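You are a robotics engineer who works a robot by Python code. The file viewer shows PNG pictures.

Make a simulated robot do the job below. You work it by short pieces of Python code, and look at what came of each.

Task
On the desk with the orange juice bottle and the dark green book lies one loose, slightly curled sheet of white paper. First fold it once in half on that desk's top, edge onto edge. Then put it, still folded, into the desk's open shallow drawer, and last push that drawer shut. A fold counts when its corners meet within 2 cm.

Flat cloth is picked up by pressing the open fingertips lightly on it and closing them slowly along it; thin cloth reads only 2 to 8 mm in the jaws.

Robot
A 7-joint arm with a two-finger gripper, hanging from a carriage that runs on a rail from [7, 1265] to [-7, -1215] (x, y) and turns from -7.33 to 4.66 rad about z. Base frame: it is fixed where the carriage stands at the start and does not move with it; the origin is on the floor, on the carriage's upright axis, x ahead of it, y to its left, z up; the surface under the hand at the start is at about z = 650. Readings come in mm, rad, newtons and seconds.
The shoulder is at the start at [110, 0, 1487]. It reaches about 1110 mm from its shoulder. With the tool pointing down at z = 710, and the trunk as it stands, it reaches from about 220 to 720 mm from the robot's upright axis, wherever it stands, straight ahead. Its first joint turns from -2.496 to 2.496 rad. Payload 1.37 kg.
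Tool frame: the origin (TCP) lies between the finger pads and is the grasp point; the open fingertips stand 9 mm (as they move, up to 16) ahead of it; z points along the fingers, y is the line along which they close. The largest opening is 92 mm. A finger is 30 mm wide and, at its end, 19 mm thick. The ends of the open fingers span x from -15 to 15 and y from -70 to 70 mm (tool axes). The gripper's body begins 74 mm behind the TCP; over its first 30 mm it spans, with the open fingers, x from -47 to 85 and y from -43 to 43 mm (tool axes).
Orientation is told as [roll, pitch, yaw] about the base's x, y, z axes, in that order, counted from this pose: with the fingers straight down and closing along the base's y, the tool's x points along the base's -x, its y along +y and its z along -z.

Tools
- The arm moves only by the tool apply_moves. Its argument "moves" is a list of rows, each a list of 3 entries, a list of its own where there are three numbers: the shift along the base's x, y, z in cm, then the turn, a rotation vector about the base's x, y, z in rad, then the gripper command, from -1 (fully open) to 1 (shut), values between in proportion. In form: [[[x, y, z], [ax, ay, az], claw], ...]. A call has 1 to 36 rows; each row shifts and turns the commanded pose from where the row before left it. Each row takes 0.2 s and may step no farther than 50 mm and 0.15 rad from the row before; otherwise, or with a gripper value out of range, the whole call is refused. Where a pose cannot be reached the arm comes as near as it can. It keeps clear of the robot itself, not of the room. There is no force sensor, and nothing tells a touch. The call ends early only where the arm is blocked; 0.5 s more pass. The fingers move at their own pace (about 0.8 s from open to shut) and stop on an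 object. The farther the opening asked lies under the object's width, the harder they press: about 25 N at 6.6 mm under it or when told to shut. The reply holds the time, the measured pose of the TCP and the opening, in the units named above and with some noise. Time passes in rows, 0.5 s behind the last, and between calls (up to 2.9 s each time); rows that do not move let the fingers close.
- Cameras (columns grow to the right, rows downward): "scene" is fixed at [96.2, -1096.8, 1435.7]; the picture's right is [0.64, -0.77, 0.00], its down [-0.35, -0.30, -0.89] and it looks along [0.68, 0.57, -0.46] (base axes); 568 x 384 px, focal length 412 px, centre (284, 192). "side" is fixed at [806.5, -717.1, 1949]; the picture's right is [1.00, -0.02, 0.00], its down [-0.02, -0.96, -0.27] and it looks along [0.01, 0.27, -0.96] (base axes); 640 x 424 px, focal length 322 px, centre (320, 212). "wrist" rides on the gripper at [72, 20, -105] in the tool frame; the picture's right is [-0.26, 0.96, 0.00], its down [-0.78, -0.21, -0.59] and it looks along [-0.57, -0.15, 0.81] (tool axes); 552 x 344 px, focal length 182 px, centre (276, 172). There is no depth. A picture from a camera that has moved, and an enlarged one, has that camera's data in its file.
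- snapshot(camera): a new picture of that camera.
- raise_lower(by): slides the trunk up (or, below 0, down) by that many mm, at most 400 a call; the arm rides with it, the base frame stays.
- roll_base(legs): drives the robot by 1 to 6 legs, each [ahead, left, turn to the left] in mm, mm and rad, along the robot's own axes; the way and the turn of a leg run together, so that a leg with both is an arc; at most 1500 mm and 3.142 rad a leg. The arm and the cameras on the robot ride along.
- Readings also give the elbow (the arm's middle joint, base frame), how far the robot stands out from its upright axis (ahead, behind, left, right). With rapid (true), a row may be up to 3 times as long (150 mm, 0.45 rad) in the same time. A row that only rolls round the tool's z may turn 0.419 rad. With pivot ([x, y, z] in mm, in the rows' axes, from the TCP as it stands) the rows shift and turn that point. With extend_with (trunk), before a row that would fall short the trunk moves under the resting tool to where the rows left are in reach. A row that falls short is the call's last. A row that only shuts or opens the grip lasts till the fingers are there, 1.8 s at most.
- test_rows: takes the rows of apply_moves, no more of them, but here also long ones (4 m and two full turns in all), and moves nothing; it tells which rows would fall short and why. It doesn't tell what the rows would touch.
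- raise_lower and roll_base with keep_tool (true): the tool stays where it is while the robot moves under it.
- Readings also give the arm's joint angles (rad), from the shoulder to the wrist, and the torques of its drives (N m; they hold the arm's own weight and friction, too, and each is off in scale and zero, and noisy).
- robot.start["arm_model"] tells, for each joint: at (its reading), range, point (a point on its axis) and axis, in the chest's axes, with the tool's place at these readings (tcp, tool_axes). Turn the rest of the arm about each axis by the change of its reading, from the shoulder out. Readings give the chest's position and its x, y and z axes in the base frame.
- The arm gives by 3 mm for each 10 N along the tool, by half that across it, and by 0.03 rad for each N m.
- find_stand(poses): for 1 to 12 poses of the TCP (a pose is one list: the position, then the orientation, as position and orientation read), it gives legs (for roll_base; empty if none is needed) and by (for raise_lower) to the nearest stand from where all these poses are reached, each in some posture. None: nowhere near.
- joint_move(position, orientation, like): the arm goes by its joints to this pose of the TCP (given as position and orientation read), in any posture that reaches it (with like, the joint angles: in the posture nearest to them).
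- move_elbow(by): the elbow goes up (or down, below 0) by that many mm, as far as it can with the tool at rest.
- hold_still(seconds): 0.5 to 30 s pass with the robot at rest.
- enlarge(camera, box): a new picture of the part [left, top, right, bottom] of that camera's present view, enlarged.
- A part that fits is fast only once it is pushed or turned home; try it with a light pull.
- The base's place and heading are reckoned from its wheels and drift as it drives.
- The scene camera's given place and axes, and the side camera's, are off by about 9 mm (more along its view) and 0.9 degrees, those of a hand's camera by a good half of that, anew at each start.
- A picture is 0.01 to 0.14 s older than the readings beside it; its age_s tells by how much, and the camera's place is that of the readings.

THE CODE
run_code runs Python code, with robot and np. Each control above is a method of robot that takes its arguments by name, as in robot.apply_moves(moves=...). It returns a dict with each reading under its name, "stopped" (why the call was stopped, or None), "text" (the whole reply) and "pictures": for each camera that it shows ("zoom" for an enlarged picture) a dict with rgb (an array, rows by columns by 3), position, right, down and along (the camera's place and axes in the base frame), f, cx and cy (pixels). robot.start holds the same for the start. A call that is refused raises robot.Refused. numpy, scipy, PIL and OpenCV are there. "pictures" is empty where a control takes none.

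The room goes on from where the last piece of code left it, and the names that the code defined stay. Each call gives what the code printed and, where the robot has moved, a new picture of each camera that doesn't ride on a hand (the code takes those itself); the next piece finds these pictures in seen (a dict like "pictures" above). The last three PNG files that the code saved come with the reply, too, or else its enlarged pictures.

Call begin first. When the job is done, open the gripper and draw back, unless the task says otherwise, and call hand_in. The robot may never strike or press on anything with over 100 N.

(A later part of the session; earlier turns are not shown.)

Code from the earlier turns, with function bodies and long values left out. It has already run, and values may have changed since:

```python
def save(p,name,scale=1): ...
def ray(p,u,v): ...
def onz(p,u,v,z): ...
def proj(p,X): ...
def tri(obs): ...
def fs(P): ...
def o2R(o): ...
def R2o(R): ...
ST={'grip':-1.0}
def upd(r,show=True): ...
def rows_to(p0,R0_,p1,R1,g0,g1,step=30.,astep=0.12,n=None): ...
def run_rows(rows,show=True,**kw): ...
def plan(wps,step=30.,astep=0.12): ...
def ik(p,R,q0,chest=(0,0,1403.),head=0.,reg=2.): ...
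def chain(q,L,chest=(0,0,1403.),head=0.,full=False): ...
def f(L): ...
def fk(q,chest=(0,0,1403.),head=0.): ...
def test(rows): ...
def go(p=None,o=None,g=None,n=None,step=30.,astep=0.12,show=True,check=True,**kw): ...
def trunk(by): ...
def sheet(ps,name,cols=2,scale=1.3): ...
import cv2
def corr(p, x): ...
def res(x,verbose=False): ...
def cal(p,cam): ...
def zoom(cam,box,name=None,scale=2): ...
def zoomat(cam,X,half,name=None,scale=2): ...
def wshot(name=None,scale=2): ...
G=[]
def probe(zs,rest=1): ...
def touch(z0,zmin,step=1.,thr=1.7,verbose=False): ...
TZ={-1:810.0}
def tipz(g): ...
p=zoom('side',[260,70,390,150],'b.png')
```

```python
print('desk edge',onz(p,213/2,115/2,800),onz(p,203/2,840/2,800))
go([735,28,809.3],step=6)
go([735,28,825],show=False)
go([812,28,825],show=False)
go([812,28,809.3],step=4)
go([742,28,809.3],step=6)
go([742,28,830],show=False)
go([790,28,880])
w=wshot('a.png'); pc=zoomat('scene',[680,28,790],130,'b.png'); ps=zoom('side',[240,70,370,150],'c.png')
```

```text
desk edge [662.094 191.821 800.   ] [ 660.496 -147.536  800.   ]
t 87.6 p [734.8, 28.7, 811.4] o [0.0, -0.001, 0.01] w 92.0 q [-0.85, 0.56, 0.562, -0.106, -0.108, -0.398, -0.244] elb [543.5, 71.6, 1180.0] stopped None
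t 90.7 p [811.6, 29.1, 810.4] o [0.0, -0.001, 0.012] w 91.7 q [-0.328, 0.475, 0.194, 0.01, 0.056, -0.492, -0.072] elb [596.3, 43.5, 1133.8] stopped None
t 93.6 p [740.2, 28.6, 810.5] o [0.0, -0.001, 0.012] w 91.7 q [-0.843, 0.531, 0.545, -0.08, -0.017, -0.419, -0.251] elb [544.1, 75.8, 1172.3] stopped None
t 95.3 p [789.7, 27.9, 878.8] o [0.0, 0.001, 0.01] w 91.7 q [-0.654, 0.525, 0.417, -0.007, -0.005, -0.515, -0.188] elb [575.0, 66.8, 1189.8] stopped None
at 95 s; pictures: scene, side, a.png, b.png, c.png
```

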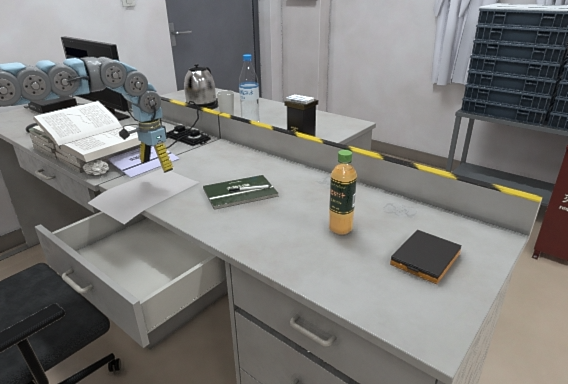

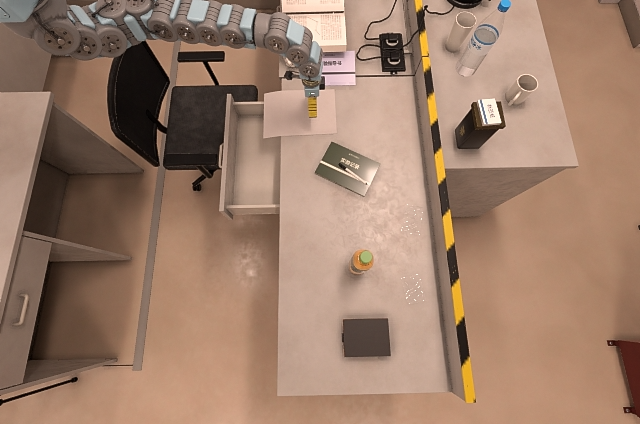

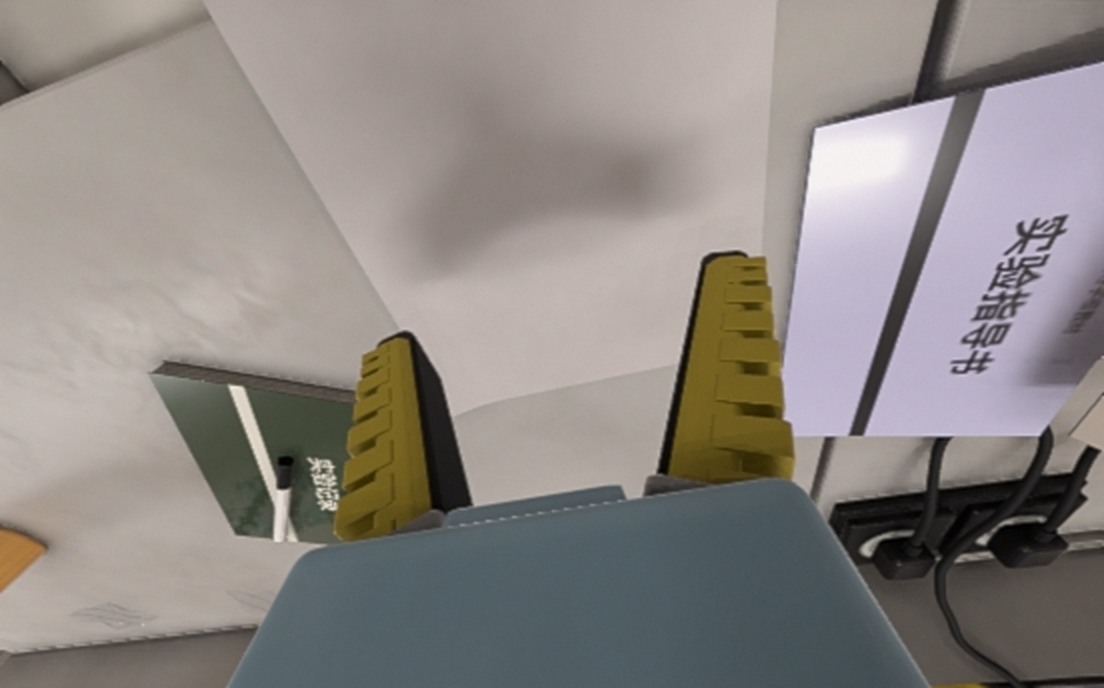

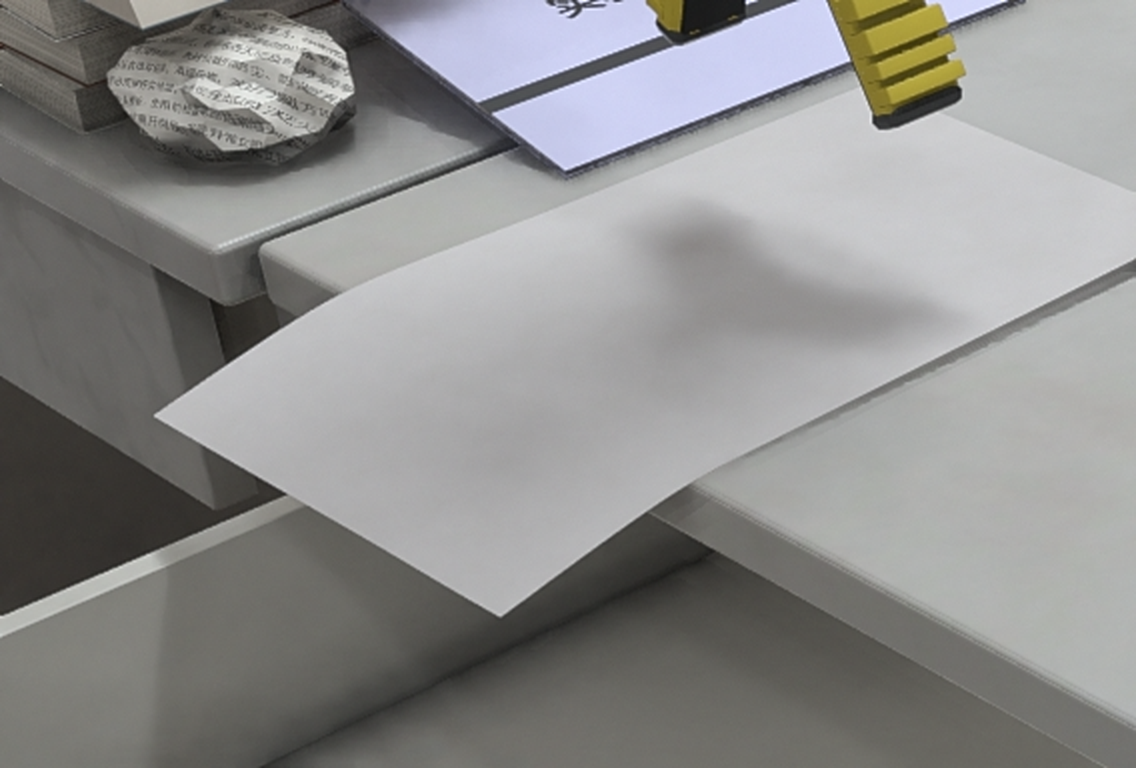

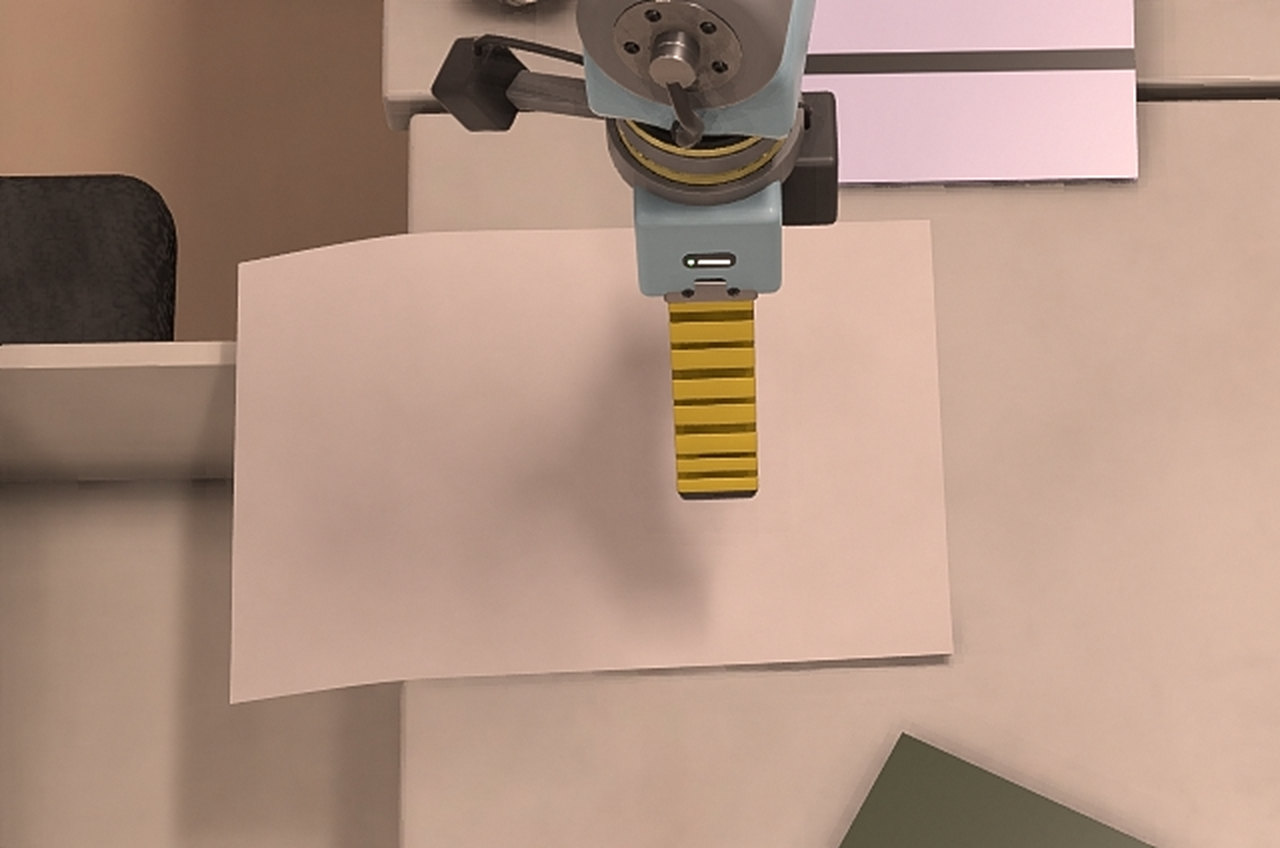

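```python
print('NL',tri([(pc,154/2,415/2),(ps,239/2,264/2)]))
print('NR',tri([(pc,500/2,617/2),(ps,231/2,703/2)]))
print('FL',onz(ps,929/2,220/2,800.5),'FR',onz(ps,952/2,653/2,805))
a=zoomat('scene',[640,120,790],55,'a.png'); b=zoomat('scene',[640,-80,790],55,'b.png')
```

```text
NL (array([587.3, 132.9, 782.5]), array([0.2, 0.2]))
NR (array([588.7, -75.7, 782.9]), array([0.1, 0.1]))
FL [881.8   133.264 800.5  ] FR [883.22  -73.263 805.   ]
at 95 s; pictures: a.png, b.png
```

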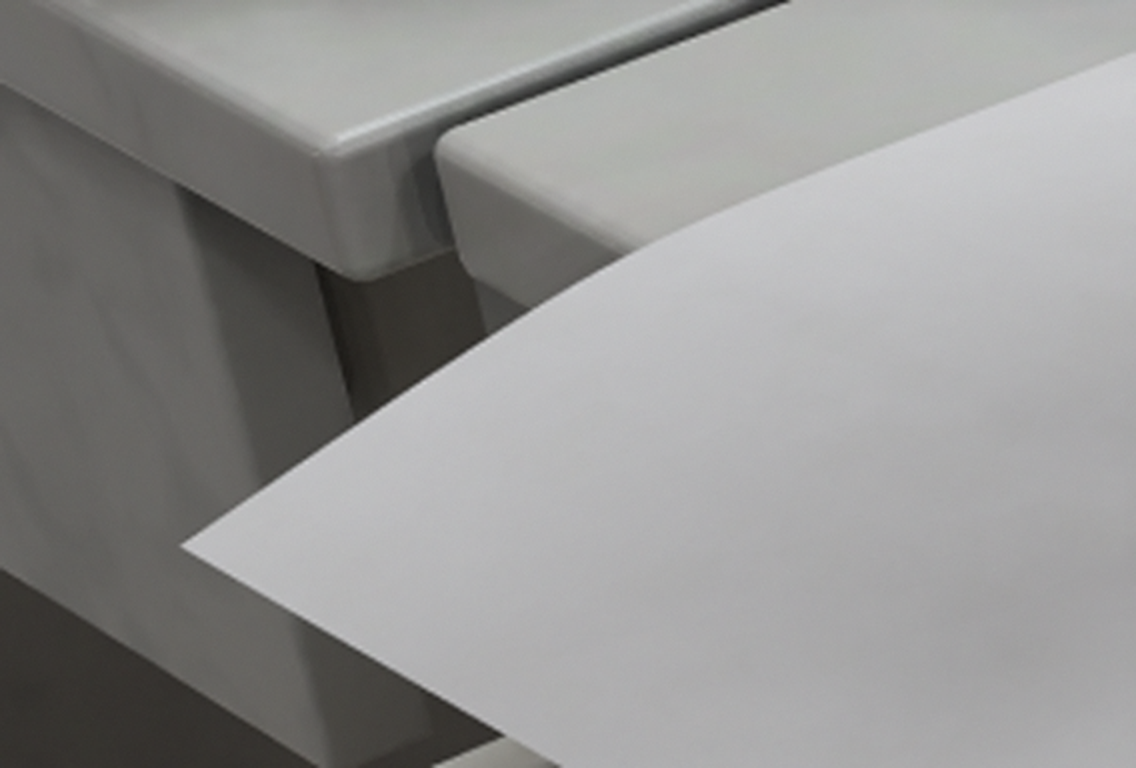

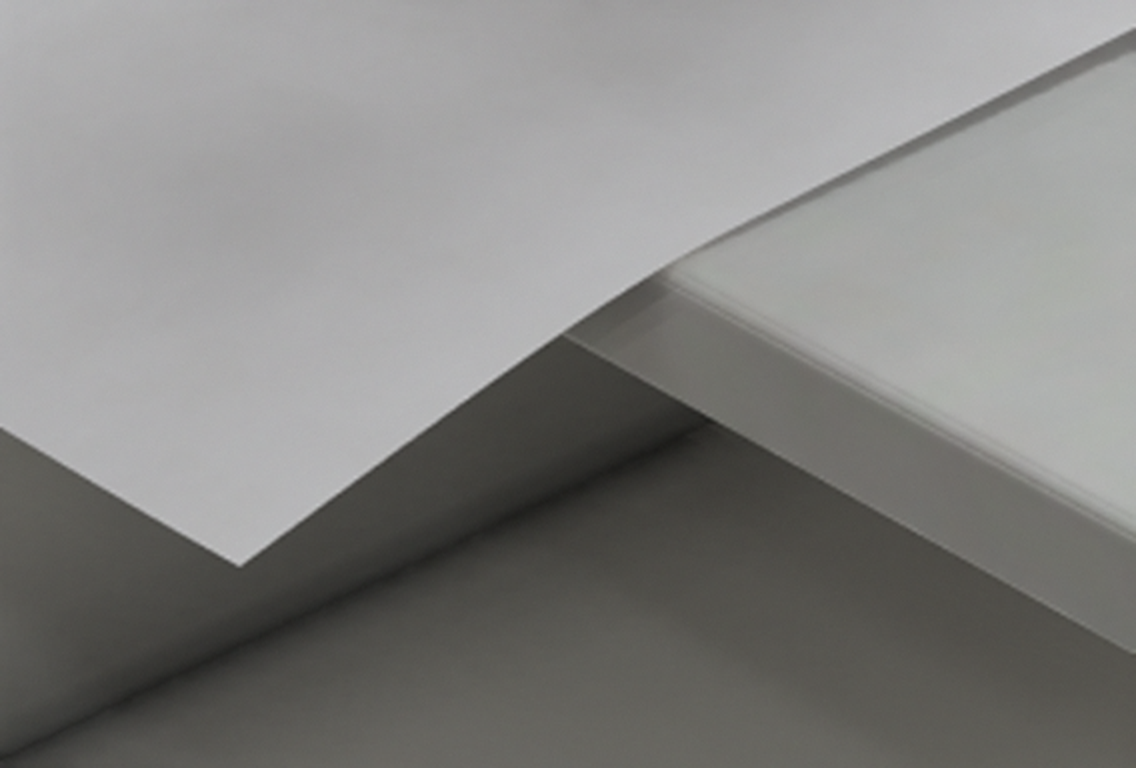

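```python
go([738,28,830],show=False)
go([738,28,809.3],step=4)
go([815,22,809.3],[0,0,0.008],step=6)
go([815,22,830],show=False)
go([800,22,930],show=False)
go([800,22,930],[0,0,-1.57],astep=0.15)
w=wshot('a.png'); pc=zoomat('scene',[810,22,800],130,'b.png'); ps=zoom('side',[260,70,380,150],'c.png')
```

```text
t 97.9 p [737.3, 29.0, 809.6] o [0.001, -0.001, 0.01] w 91.8 q [-0.855, 0.529, 0.552, -0.082, -0.014, -0.417, -0.253] elb [545.0, 76.4, 1173.2] stopped None
t 100.8 p [814.5, 22.1, 809.8] o [0.001, -0.001, 0.012] w 91.8 q [-0.208, 0.471, 0.119, 0.012, 0.038, -0.489, -0.044] elb [598.2, 27.3, 1135.9] stopped None
t 105.4 p [799.2, 22.9, 929.4] o [-0.001, -0.001, -1.577] w 91.8 q [-0.613, 0.541, 0.393, 0.007, -0.04, -0.545, 1.403] elb [577.9, 62.3, 1225.9] stopped None
at 105 s; pictures: scene, side, a.png, b.png, c.png
```

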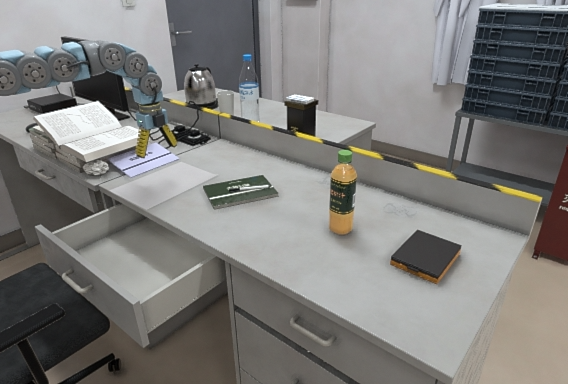

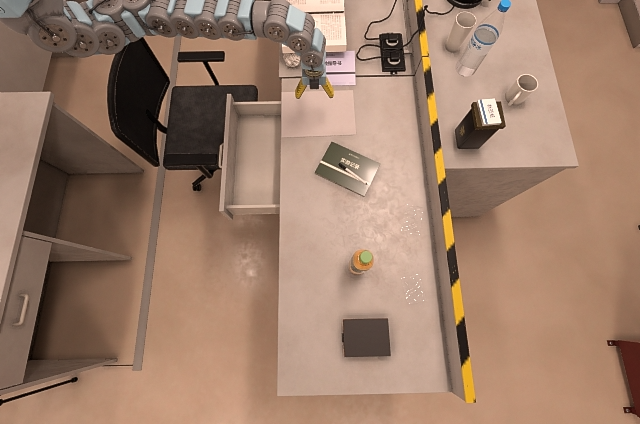

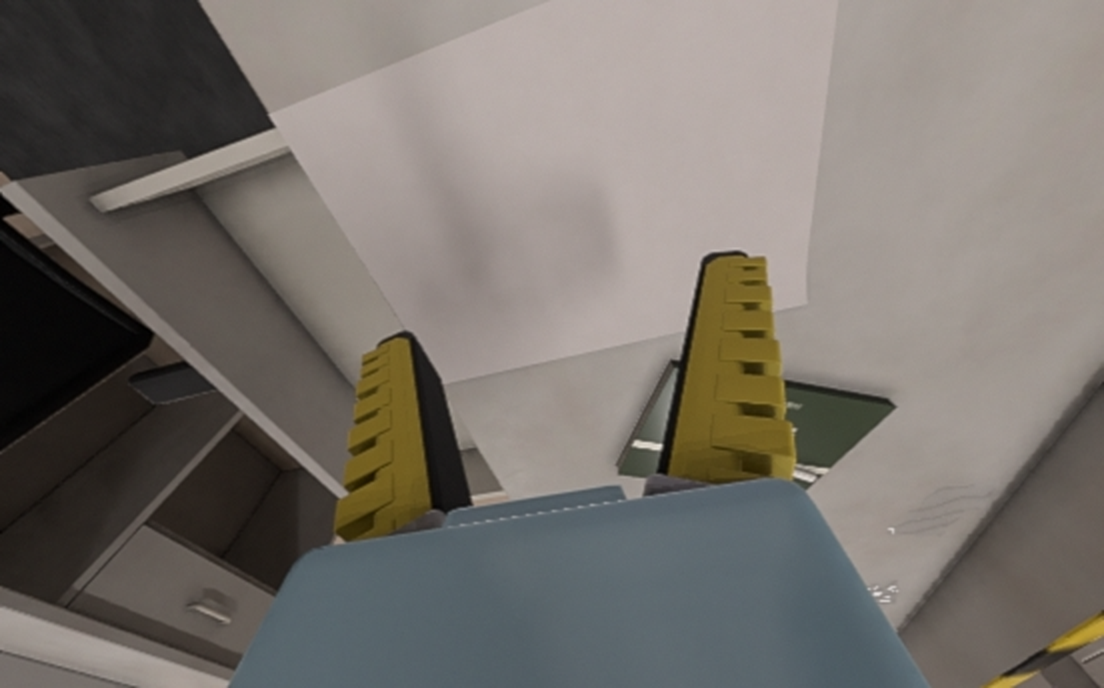

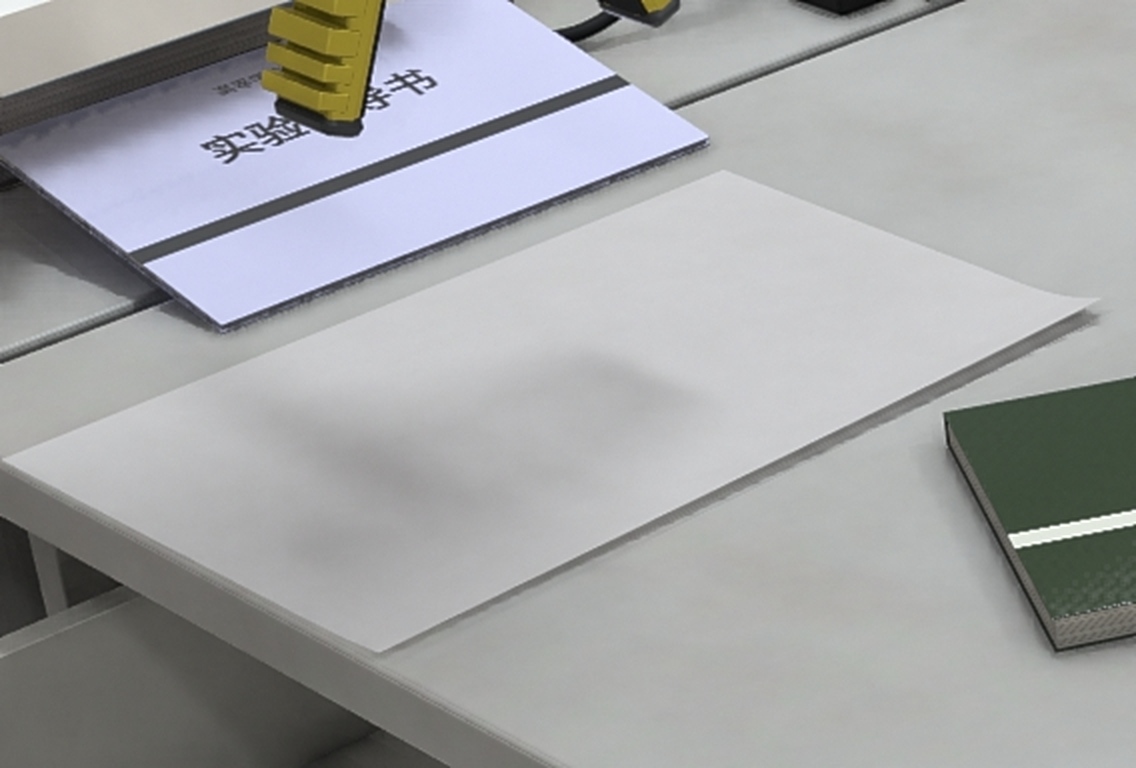

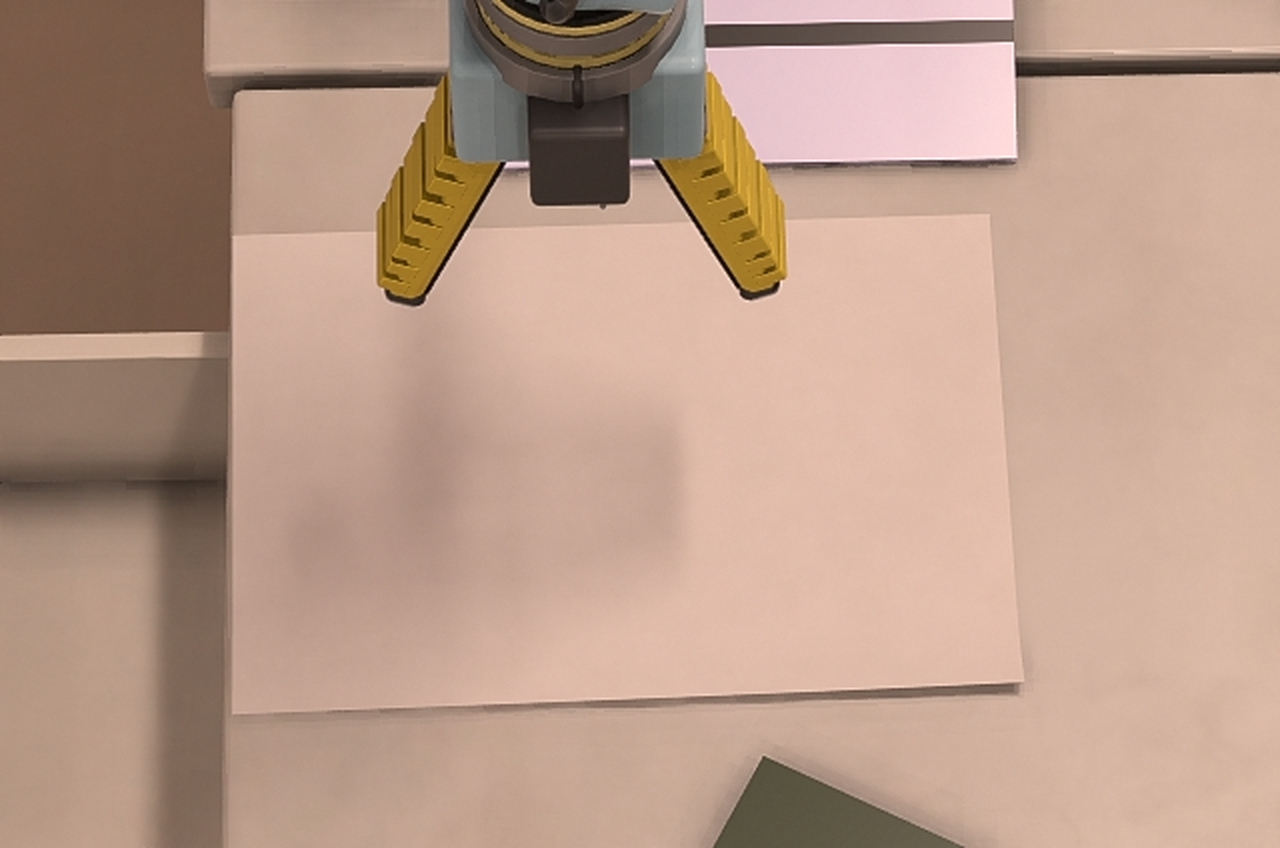

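```python
P={'NL':tri([(pc,2/2,460/2),(ps,232/2,236/2)])[0],'NR':tri([(pc,379/2,652/2),(ps,233/2,715/2)])[0],'FL':tri([(pc,723/2,170/2),(ps,990/2,213/2)])[0],'FR':tri([(pc,1101/2,298/2),(ps,1024/2,682/2)])[0]}
print(P); print(onz(w,270/2,114/2,800),onz(w,807/2,303/2,805))
ctr=np.mean(list(P.values()),0); d=P['FL']+P['FR']-P['NL']-P['NR']; ang=np.arctan2(d[1],d[0]); d2=P['NL']+P['FL']-P['NR']-P['FR']; print(ctr,ang,np.arctan2(-d2[0],d2[1]))
cx,cy=ctr[:2]; yaw0=-np.pi/2+0.012
go([cx,cy,825],[0,0,yaw0])
probe([814,812,811,810,809.3])
def close_on_desk(g1,press=1.0,dg=0.05):
    g0=ST['grip']; n=max(1,int(round(abs(g1-g0)/dg)))
    wps=[([ST['cp'][0],ST['cp'][1],tipz(g)+0.4-press],None,g,1) for g in np.linspace(g0,g1,n+1)[1:]]
    r=run_rows(plan(wps)); print(r['joint torques']); return r
close_on_desk(-0.6)
w=wshot('a.png'); pc=zoomat('scene',[810,22,820],130,'b.png')
```

```text
{'NL': array([662. , 126.1, 798.7]), 'NR': array([663.8, -83.2, 800.4]), 'FL': array([959.3, 128.7, 798.5]), 'FR': array([960.1, -80.2, 805.7])}
[665.227 126.267 800.   ] [960.686 -79.64  805.   ]
[811.3    22.85  800.825] 0.009433682406000801 0.006217040893980293
t 106.6 p [811.2, 22.0, 827.0] o [-0.001, 0.001, -1.56] w 91.8 q [-0.337, 0.48, 0.206, 0.007, 0.054, -0.494, 1.484] elb [595.2, 36.9, 1150.6] stopped None
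cmd 814.0 meas [810.6  22.6 815.1] dz +1.1 w 91.8 tq [0.02, 22.74, 0.34, 4.39, 0.04, -0.1, -0.08] o [0.001, 0.005, -1.559]
cmd 812.0 meas [809.7  23.9 812.6] dz +0.6 w 91.8 tq [-0.28, 23.37, 0.37, 4.42, 0.0, -0.13, -0.08] o [0.001, 0.005, -1.559]
cmd 811.0 meas [811.   21.4 810.4] dz -0.6 w 91.8 tq [-0.7, 23.37, -0.08, 4.05, 0.08, -0.09, -0.12] o [-0.002, 0.003, -1.561]
cmd 810.0 meas [811.2  21.4 810.6] dz +0.6 w 92.0 tq [-0.12, 22.03, -0.13, 3.74, 0.0, 0.01, -0.12] o [-0.002, 0.003, -1.561]
cmd 809.3 meas [811.2  21.6 810.6] dz +1.3 w 92.0 tq [0.22, 21.55, 0.31, 3.16, 0.02, 0.05, -0.08] o [0.001, 0.004, -1.558]
t 112.2 p [811.4, 22.7, 815.1] o [0.001, 0.002, -1.556] w 74.0 q [-0.291, 0.471, 0.175, 0.01, 0.056, -0.49, 1.497] elb [593.4, 37.0, 1138.7] stopped None
[0.22, 13.64, -0.6, -1.66, 0.03, -0.48, -0.03]
at 112 s; pictures: scene, side, a.png, b.png
```

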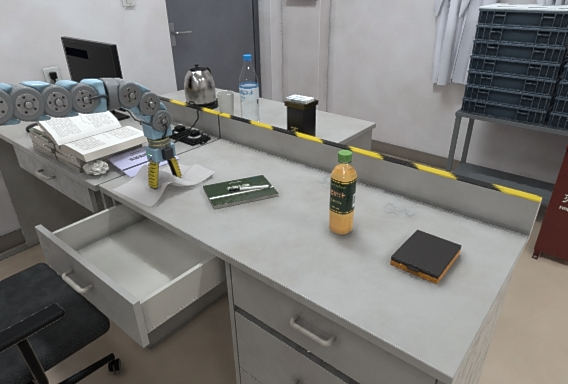

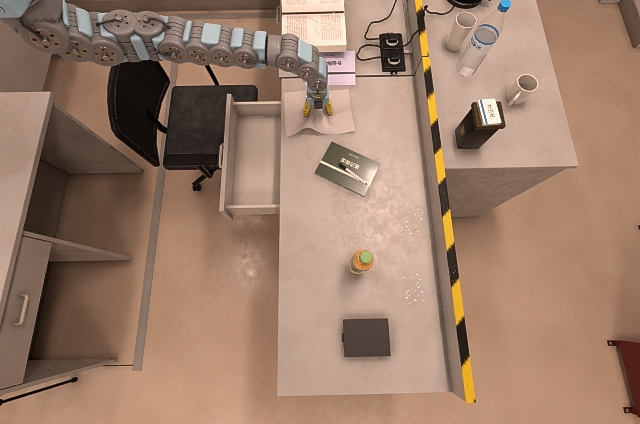

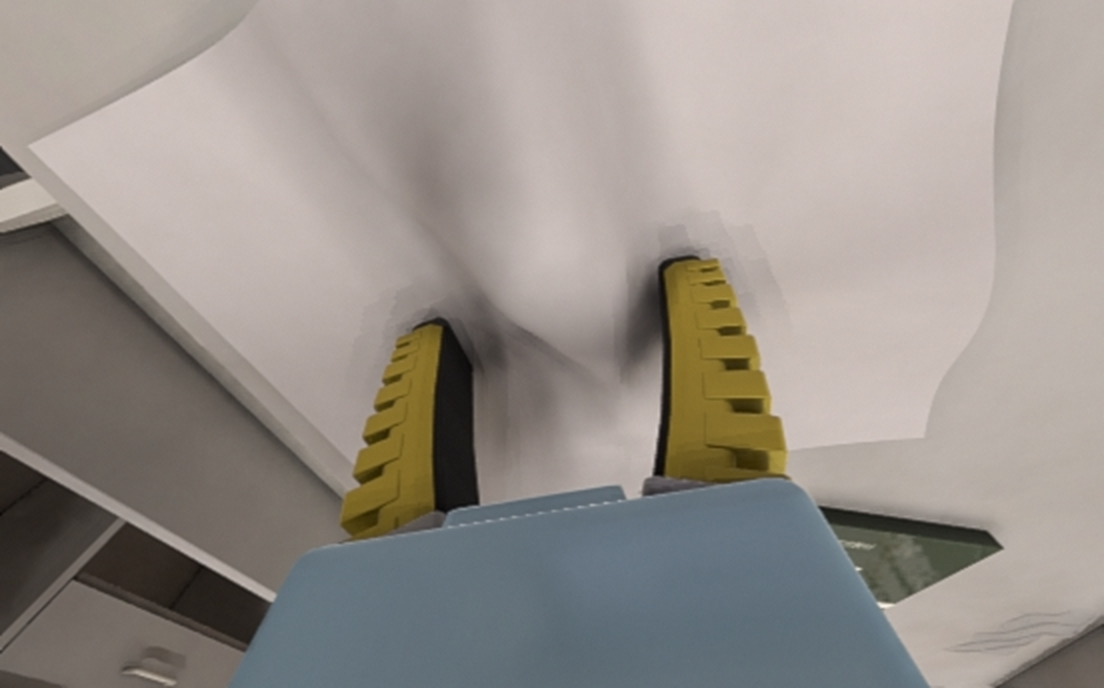

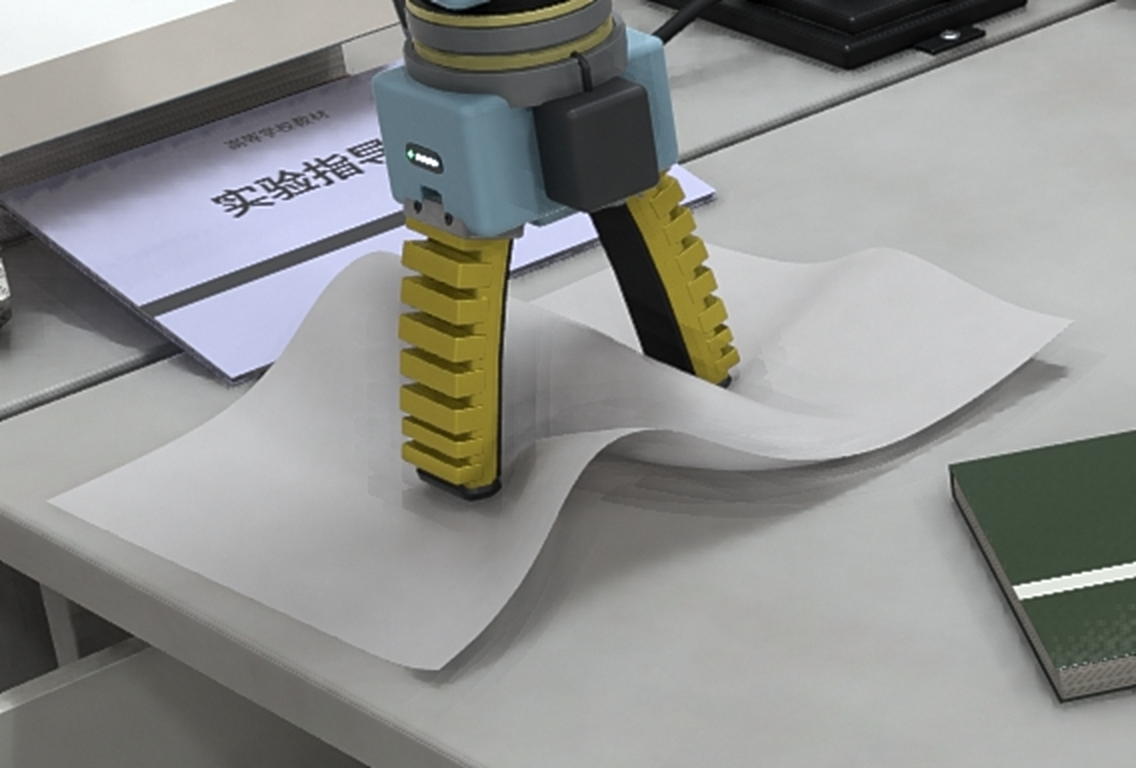

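```python
ps=zoom('side',[260,70,380,150],'c.png')
close_on_desk(-0.85)
pc=zoomat('scene',[810,22,820],130,'a.png')
close_on_desk(-1)
go([cx,cy,830],show=False)
go([800,22,930],show=False)
pc=zoomat('scene',[810,22,820],130,'b.png')
```

```text
t 114.5 p [811.4, 22.2, 812.9] o [-0.001, -0.001, -1.564] w 84.3 q [-0.276, 0.469, 0.164, 0.012, 0.052, -0.489, 1.51] elb [593.6, 34.2, 1138.4] stopped None
[0.43, 14.14, -0.51, -1.53, 0.0, -0.3, -0.04]
t 116.3 p [810.5, 22.4, 811.6] o [-0.001, 0.001, -1.564] w 89.7 q [-0.284, 0.469, 0.171, 0.01, 0.056, -0.489, 1.504] elb [593.6, 34.2, 1138.4] stopped None
[0.21, 18.3, 1.01, 1.66, -0.13, -0.2, -0.1]
at 119 s; pictures: scene, side, c.png, a.png, b.png
```

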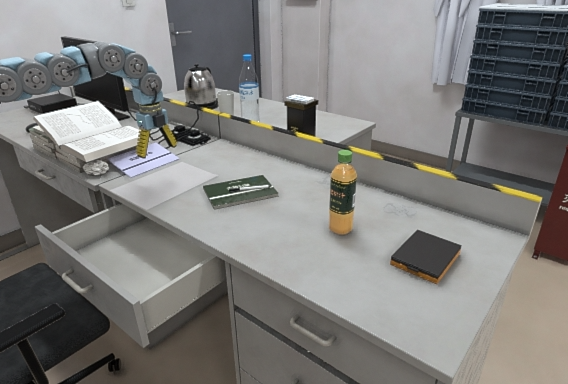

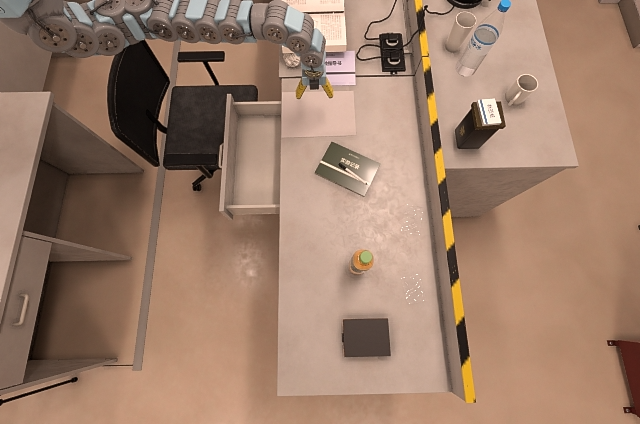

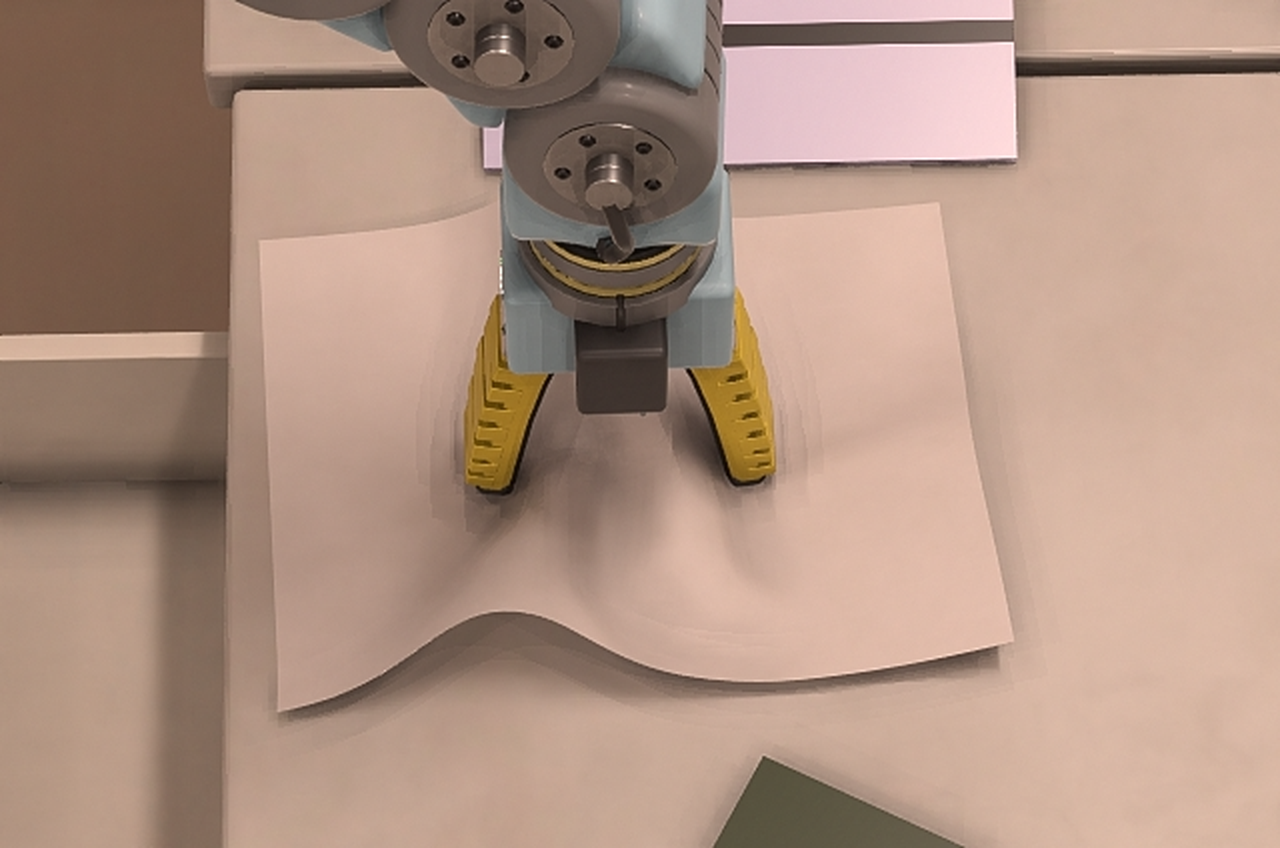

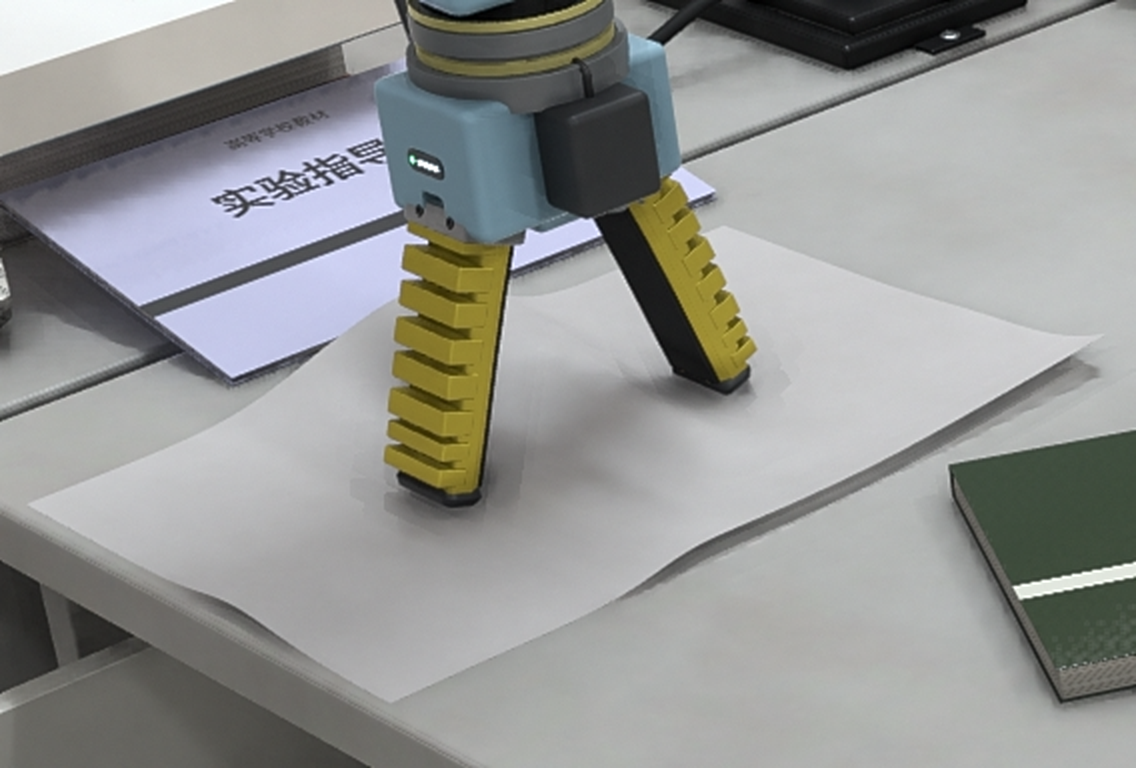

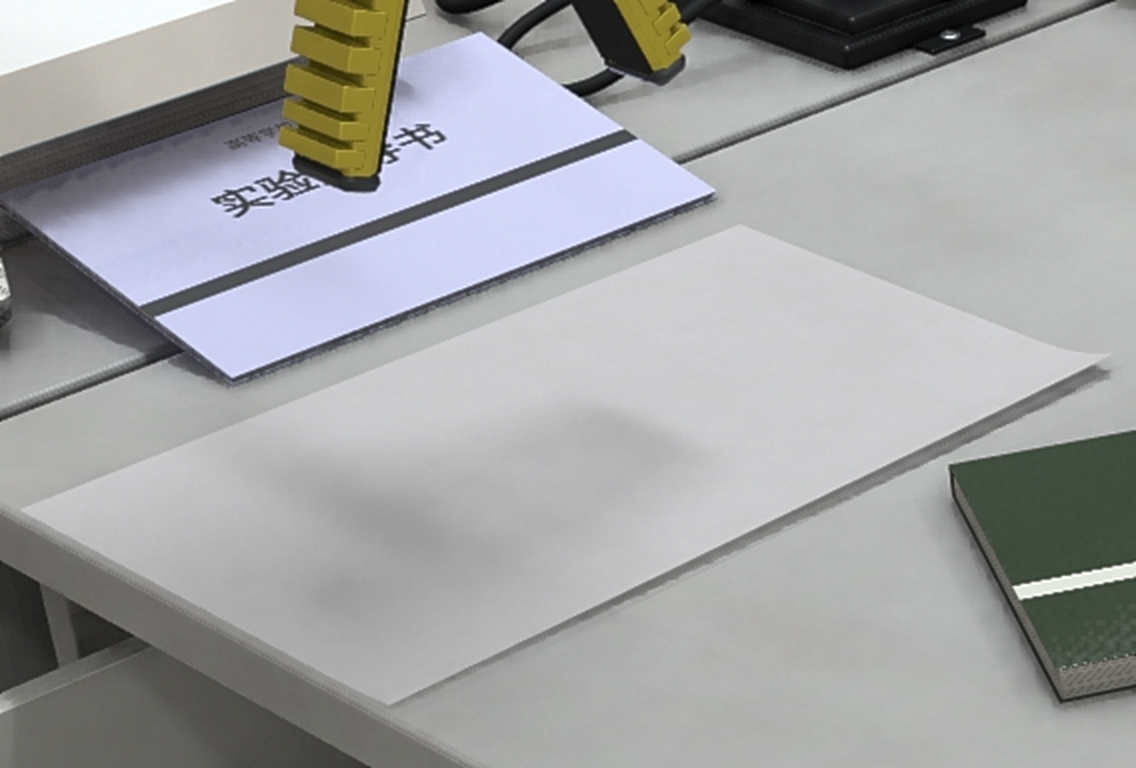

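```python
import matplotlib; matplotlib.use('Agg'); import matplotlib.pyplot as plt
def rect(p,O,U,V,ur,vr,res=0.25):
    us=np.arange(ur[0],ur[1],res);vs=np.arange(vr[0],vr[1],res)
    UU,VV=np.meshgrid(us,vs);Xw=np.array(O,float)+UU[...,None]*np.array(U)+VV[...,None]*np.array(V)-p['position']
    z=Xw@p['along'];mx=p['cx']+p['f']*(Xw@p['right'])/z-0.5;my=p['cy']+p['f']*(Xw@p['down'])/z-0.5
    return cv2.remap(p['rgb'],mx.astype(np.float32),my.astype(np.float32),cv2.INTER_CUBIC)
fig,ax=plt.subplots(3,2,figsize=(16,16))
for a,(g,wd,tp,tR,ps_,pw) in zip(ax.ravel(),G):
    im=rect(ps_,tp+tR[:,0]*14,tR[:,1],tR[:,2],(-80,80),(-85,25))
    a.imshow(im,extent=(-80,80,25,-85));a.set_title(f'g {g} w {wd}');a.set_xticks(range(-80,81,10));a.set_yticks(range(-80,26,10));a.grid(alpha=.35,color='r',lw=.5)
plt.tight_layout();plt.savefig('a.png',dpi=95);plt.close()
```

```text
Traceback (most recent call last):
  File "code27", line 2, in <module>
    import matplotlib; matplotlib.use('Agg'); import matplotlib.pyplot as plt
    ^^^^^^^^^^^^^^^^^
ModuleNotFoundError: No module named 'matplotlib'
at 119 s; pictures: none, as the robot has not moved
```

```python
def rect(p,O,U,V,ur,vr,res=0.25,grid=10,lab=True):
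    us=np.arange(ur[0],ur[1],res)+res/2;vs=np.arange(vr[0],vr[1],res)+res/2
    UU,VV=np.meshgrid(us,vs);Xw=np.array(O,float)+UU[...,None]*np.array(U)+VV[...,None]*np.array(V)-p['position']
    z=Xw@p['along'];mx=p['cx']+p['f']*(Xw@p['right'])/z-0.5;my=p['cy']+p['f']*(Xw@p['down'])/z-0.5
    mx[z<1]=-10
    im=cv2.remap(p['rgb'],mx.astype(np.float32),my.astype(np.float32),cv2.INTER_CUBIC)
    if grid:
        ov=im.copy()
        for u in np.arange(np.ceil(ur[0]/grid)*grid,ur[1],grid):
            c=int((u-ur[0])/res);cv2.line(ov,(c,0),(c,im.shape[0]),(255,0,0),1)
        for v in np.arange(np.ceil(vr[0]/grid)*grid,vr[1],grid):
            c=int((v-vr[0])/res);cv2.line(ov,(0,c),(im.shape[1],c),(255,0,0),1)
        im=cv2.addWeighted(ov,0.3,im,0.7,0)
        for u in np.arange(np.ceil(ur[0]/grid)*grid,ur[1],grid): cv2.putText(im,str(int(u)),(int((u-ur[0])/res)-10,10),0,0.35,(0,80,255),1)
        for v in np.arange(np.ceil(vr[0]/grid)*grid,vr[1],grid): cv2.putText(im,str(int(v)),(0,int((v-vr[0])/res)+4),0,0.35,(0,80,255),1)
    return {'rgb':im}
sheet([rect(ps_,tp+tR[:,0]*14,tR[:,1],tR[:,2],(-80,80),(-85,25)) for (g,wd,tp,tR,ps_,pw) in G],'a.png',2,1)
```

```text
at 119 s; pictures: a.png
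```

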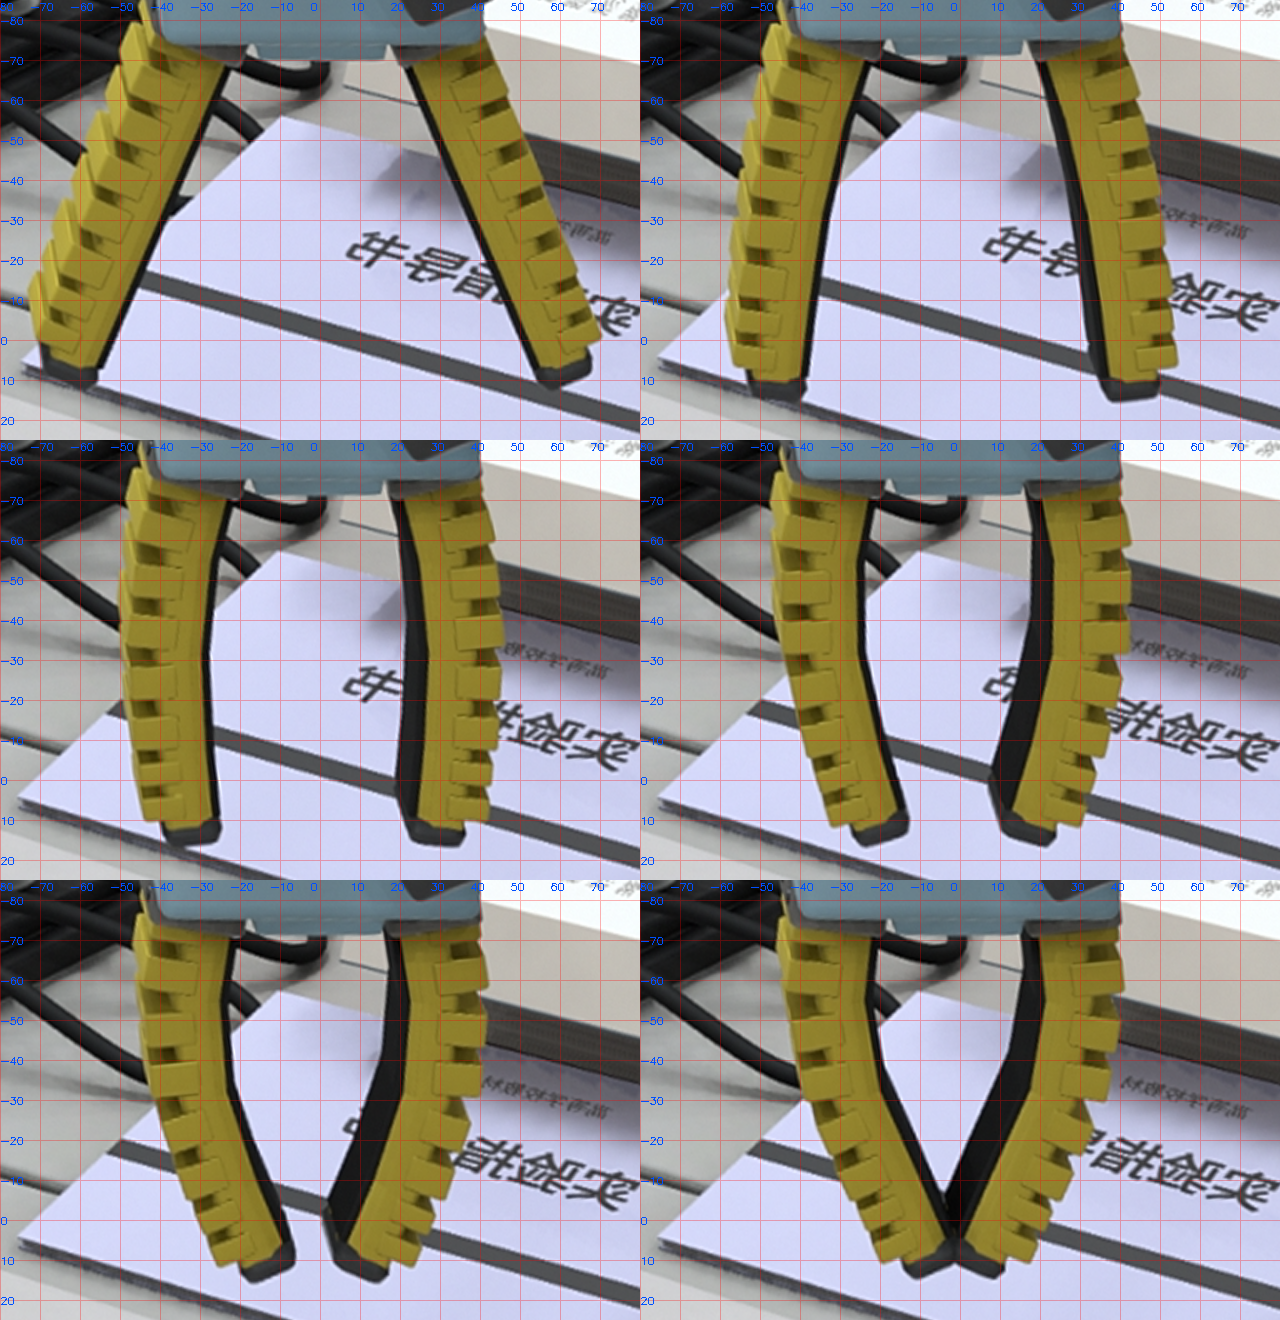

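```python
from scipy.optimize import minimize
def strip(h,phi,xg=None,Lf=252.,Lg=65.,th0=None,N=42,k=3.,kx=3.):
    # units: w=1 per mm, B=Lg^3. tangent angle measured from straight down toward +x
    ds=Lf/N;B=Lg**3
    if th0 is None: th0=phi+(-np.pi/2-phi)*np.clip((np.arange(N)+.5)/N*1.3,0,1)
    th=th0.copy()
    T=np.tril(np.ones((N,N)))
    D=np.eye(N)-np.eye(N,k=-1); wt=np.ones(N);wt[0]=2
    m=np.full(N,ds);m[-1]=ds/2
    def E(th):
        dth=D@th;dth[0]-=phi
        x=np.cumsum(np.sin(th))*ds;z=h-np.cumsum(np.cos(th))*ds
        pen=np.minimum(z,0)
        e=B/(2*ds)*(wt*dth**2).sum()+(m*z).sum()+.5*k*ds*(pen**2).sum()*10
        fz=m+10*k*ds*pen; fx=np.zeros(N)
        if xg is not None:
            ex=x[-1]+xg; e+=.5*kx*10*ex**2; fx[-1]=kx*10*ex
        g=B/ds*D.T@(wt*dth)+ds*np.sin(th)*(T.T@fz)+ds*np.cos(th)*(T.T@fx)
        H=B/ds*D.T@(wt[:,None]*D)+np.diag(ds*np.cos(th)*(T.T@fz)-ds*np.sin(th)*(T.T@fx))
        Jz=T*(ds*np.sin(th));a=pen<0
        H+=10*k*ds*Jz[a].T@Jz[a]
        if xg is not None:
            jx=ds*np.cos(th);H+=10*kx*np.outer(jx,jx)
        return e,g,H,x,z,fx[-1],-(10*k*ds*pen).sum(),dth
    lam=10.
    e,g,H,*_=E(th)
    for it in range(400):
        try:
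            np.linalg.cholesky(H+lam*np.eye(N)); st=-np.linalg.solve(H+lam*np.eye(N),g)
        except np.linalg.LinAlgError: lam*=4; continue
        if np.abs(st).max()>0.15: st*=0.15/np.abs(st).max()
        e2,g2,H2,*_=E(th+st)
        if e2<=e: 
            th=th+st;e,g,H=e2,g2,H2;lam=max(lam/3,1e-3)
            if np.abs(g).max()<0.05: break
        else: lam=lam*4+1
    e,g,H,x,z,fx,fn,dth=E(th)
    return dict(th=th,x=x,z=z,off=-x[-1],mu=fx/max(fn,1e-6),fn=fn,M=dth[0]*2/ds,kmax=np.abs(dth[1:]).max()/ds,zmax=z.max(),xmax=x.max())
for Lg in (60,75):
    print('Lg',Lg,'frictionless offset (pinch x minus free end x) / normal force')
    hs=[230,210,190,170,150,130,110,90,70,50,30,15]
    print('phi '+' '.join(f'{h:9d}' for h in hs))
    for ph in (0,20,40,50,60,70,80,90,100,120):
        th=None;s=''
        for h in hs:
            r=strip(h,np.radians(ph),Lg=Lg,th0=th);th=r['th'];s+=f" {r['off']:5.0f}/{r['fn']:3.0f}"
        print(f'{ph:3d}',s)
```

```text
Lg 60 frictionless offset (pinch x minus free end x) / normal force
phi       230       210       190       170       150       130       110        90        70        50        30        15
  0     73/ 64    98/ 67   114/ 70   130/ 82   149/103   167/124   183/146   199/171   213/203   225/254   236/384   244/834
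 20     58/ 65    83/ 68   100/ 71   116/ 84   135/106   153/129   171/155   187/185   203/226   218/297   232/495   241/1152
 40     40/ 65    67/ 68    85/ 71   100/ 83   118/106   137/132   155/161   173/197   191/249   209/344   226/615   237/1501
 50     29/ 66    58/ 68    76/ 71    92/ 81   110/105   128/131   146/162   165/202   184/259   203/366   222/678   235/1660
 60     16/ 66    48/ 68    68/ 71    83/ 79   100/103   118/130   137/162   156/204   176/267   197/386   218/734   232/1780
 70      1/ 67    38/ 68    59/ 71    74/ 77    91/100   108/128   126/161   146/205   166/271   189/402   212/776   229/1919
 80    -20/ 70    27/ 68    50/ 71    65/ 76    81/ 97    98/124   116/158   134/203   155/273   179/411   205/822   223/2050
 90    -65/ 44  -121/ 59  -148/ 63  -165/ 66  -179/ 70  -195/ 83  -209/ 97  -222/110  -233/123  -242/136  -248/152  -251/169
100    -52/ -0  -117/ 57  -146/ 61  -166/ 64  -179/ 68  -194/ 78  -209/ 91  -222/104  -233/116  -241/129  -248/143  -251/156
120    -60/ -0   -97/ 51  -139/ 58  -163/ 62  -179/ 65  -192/ 69  -207/ 81  -220/ 92  -230/103  -239/114  -246/126  -249/135
Lg 75 frictionless offset (pinch x minus free end x) / normal force
phi       230       210       190       170       150       130       110        90        70        50        30        15
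  0     80/ 80   108/ 83   127/ 86   141/ 90   156/105   172/128   187/154   201/186   214/231   225/312   236/540   243/1328
 20     60/ 84    89/ 86   108/ 89   123/ 94   139/114   157/141   173/173   189/214   204/275   218/393   231/746   240/1867
 40     33/ 90    66/ 90    87/ 93   102/ 97   119/119   138/150   156/189   174/240   191/321   209/484   225/980   236/2458
 50     14/ 94    52/ 92    75/ 94    91/ 98   108/120   127/153   146/195   165/252   184/343   203/527   222/1095   234/2714
 60    -15/106    37/ 94    62/ 96    79/ 99    96/119   115/154   134/198   154/260   175/362   196/568   217/1201   231/2914
 70    -82/ 42  -132/ 64  -159/ 69  -178/ 73  -192/ 77  -203/ 80  -215/ 91  -226/106  -235/123  -242/142  -247/170  -250/213
 80    -68/  3  -127/ 58  -158/ 66  -179/ 70  -194/ 74  -206/ 77  -216/ 84  -227/ 97  -236/112  -243/129  -248/151  -251/178
 90    -74/ -0  -119/ 51  -154/ 62  -178/ 67  -194/ 71  -207/ 74  -217/ 78  -227/ 89  -236/102  -243/117  -248/135  -251/154
100    -81/ -0  -107/ 38  -149/ 57  -175/ 63  -193/ 67  -207/ 71  -218/ 74  -227/ 81  -236/ 93  -243/106  -248/121  -251/136
120    -93/ -0   -93/ -0  -129/ 40  -163/ 54  -186/ 60  -203/ 64  -216/ 68  -225/ 71  -233/ 76  -240/ 87  -246/ 99  -248/109
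at 119 s; pictures: none, as the robot has not moved
```

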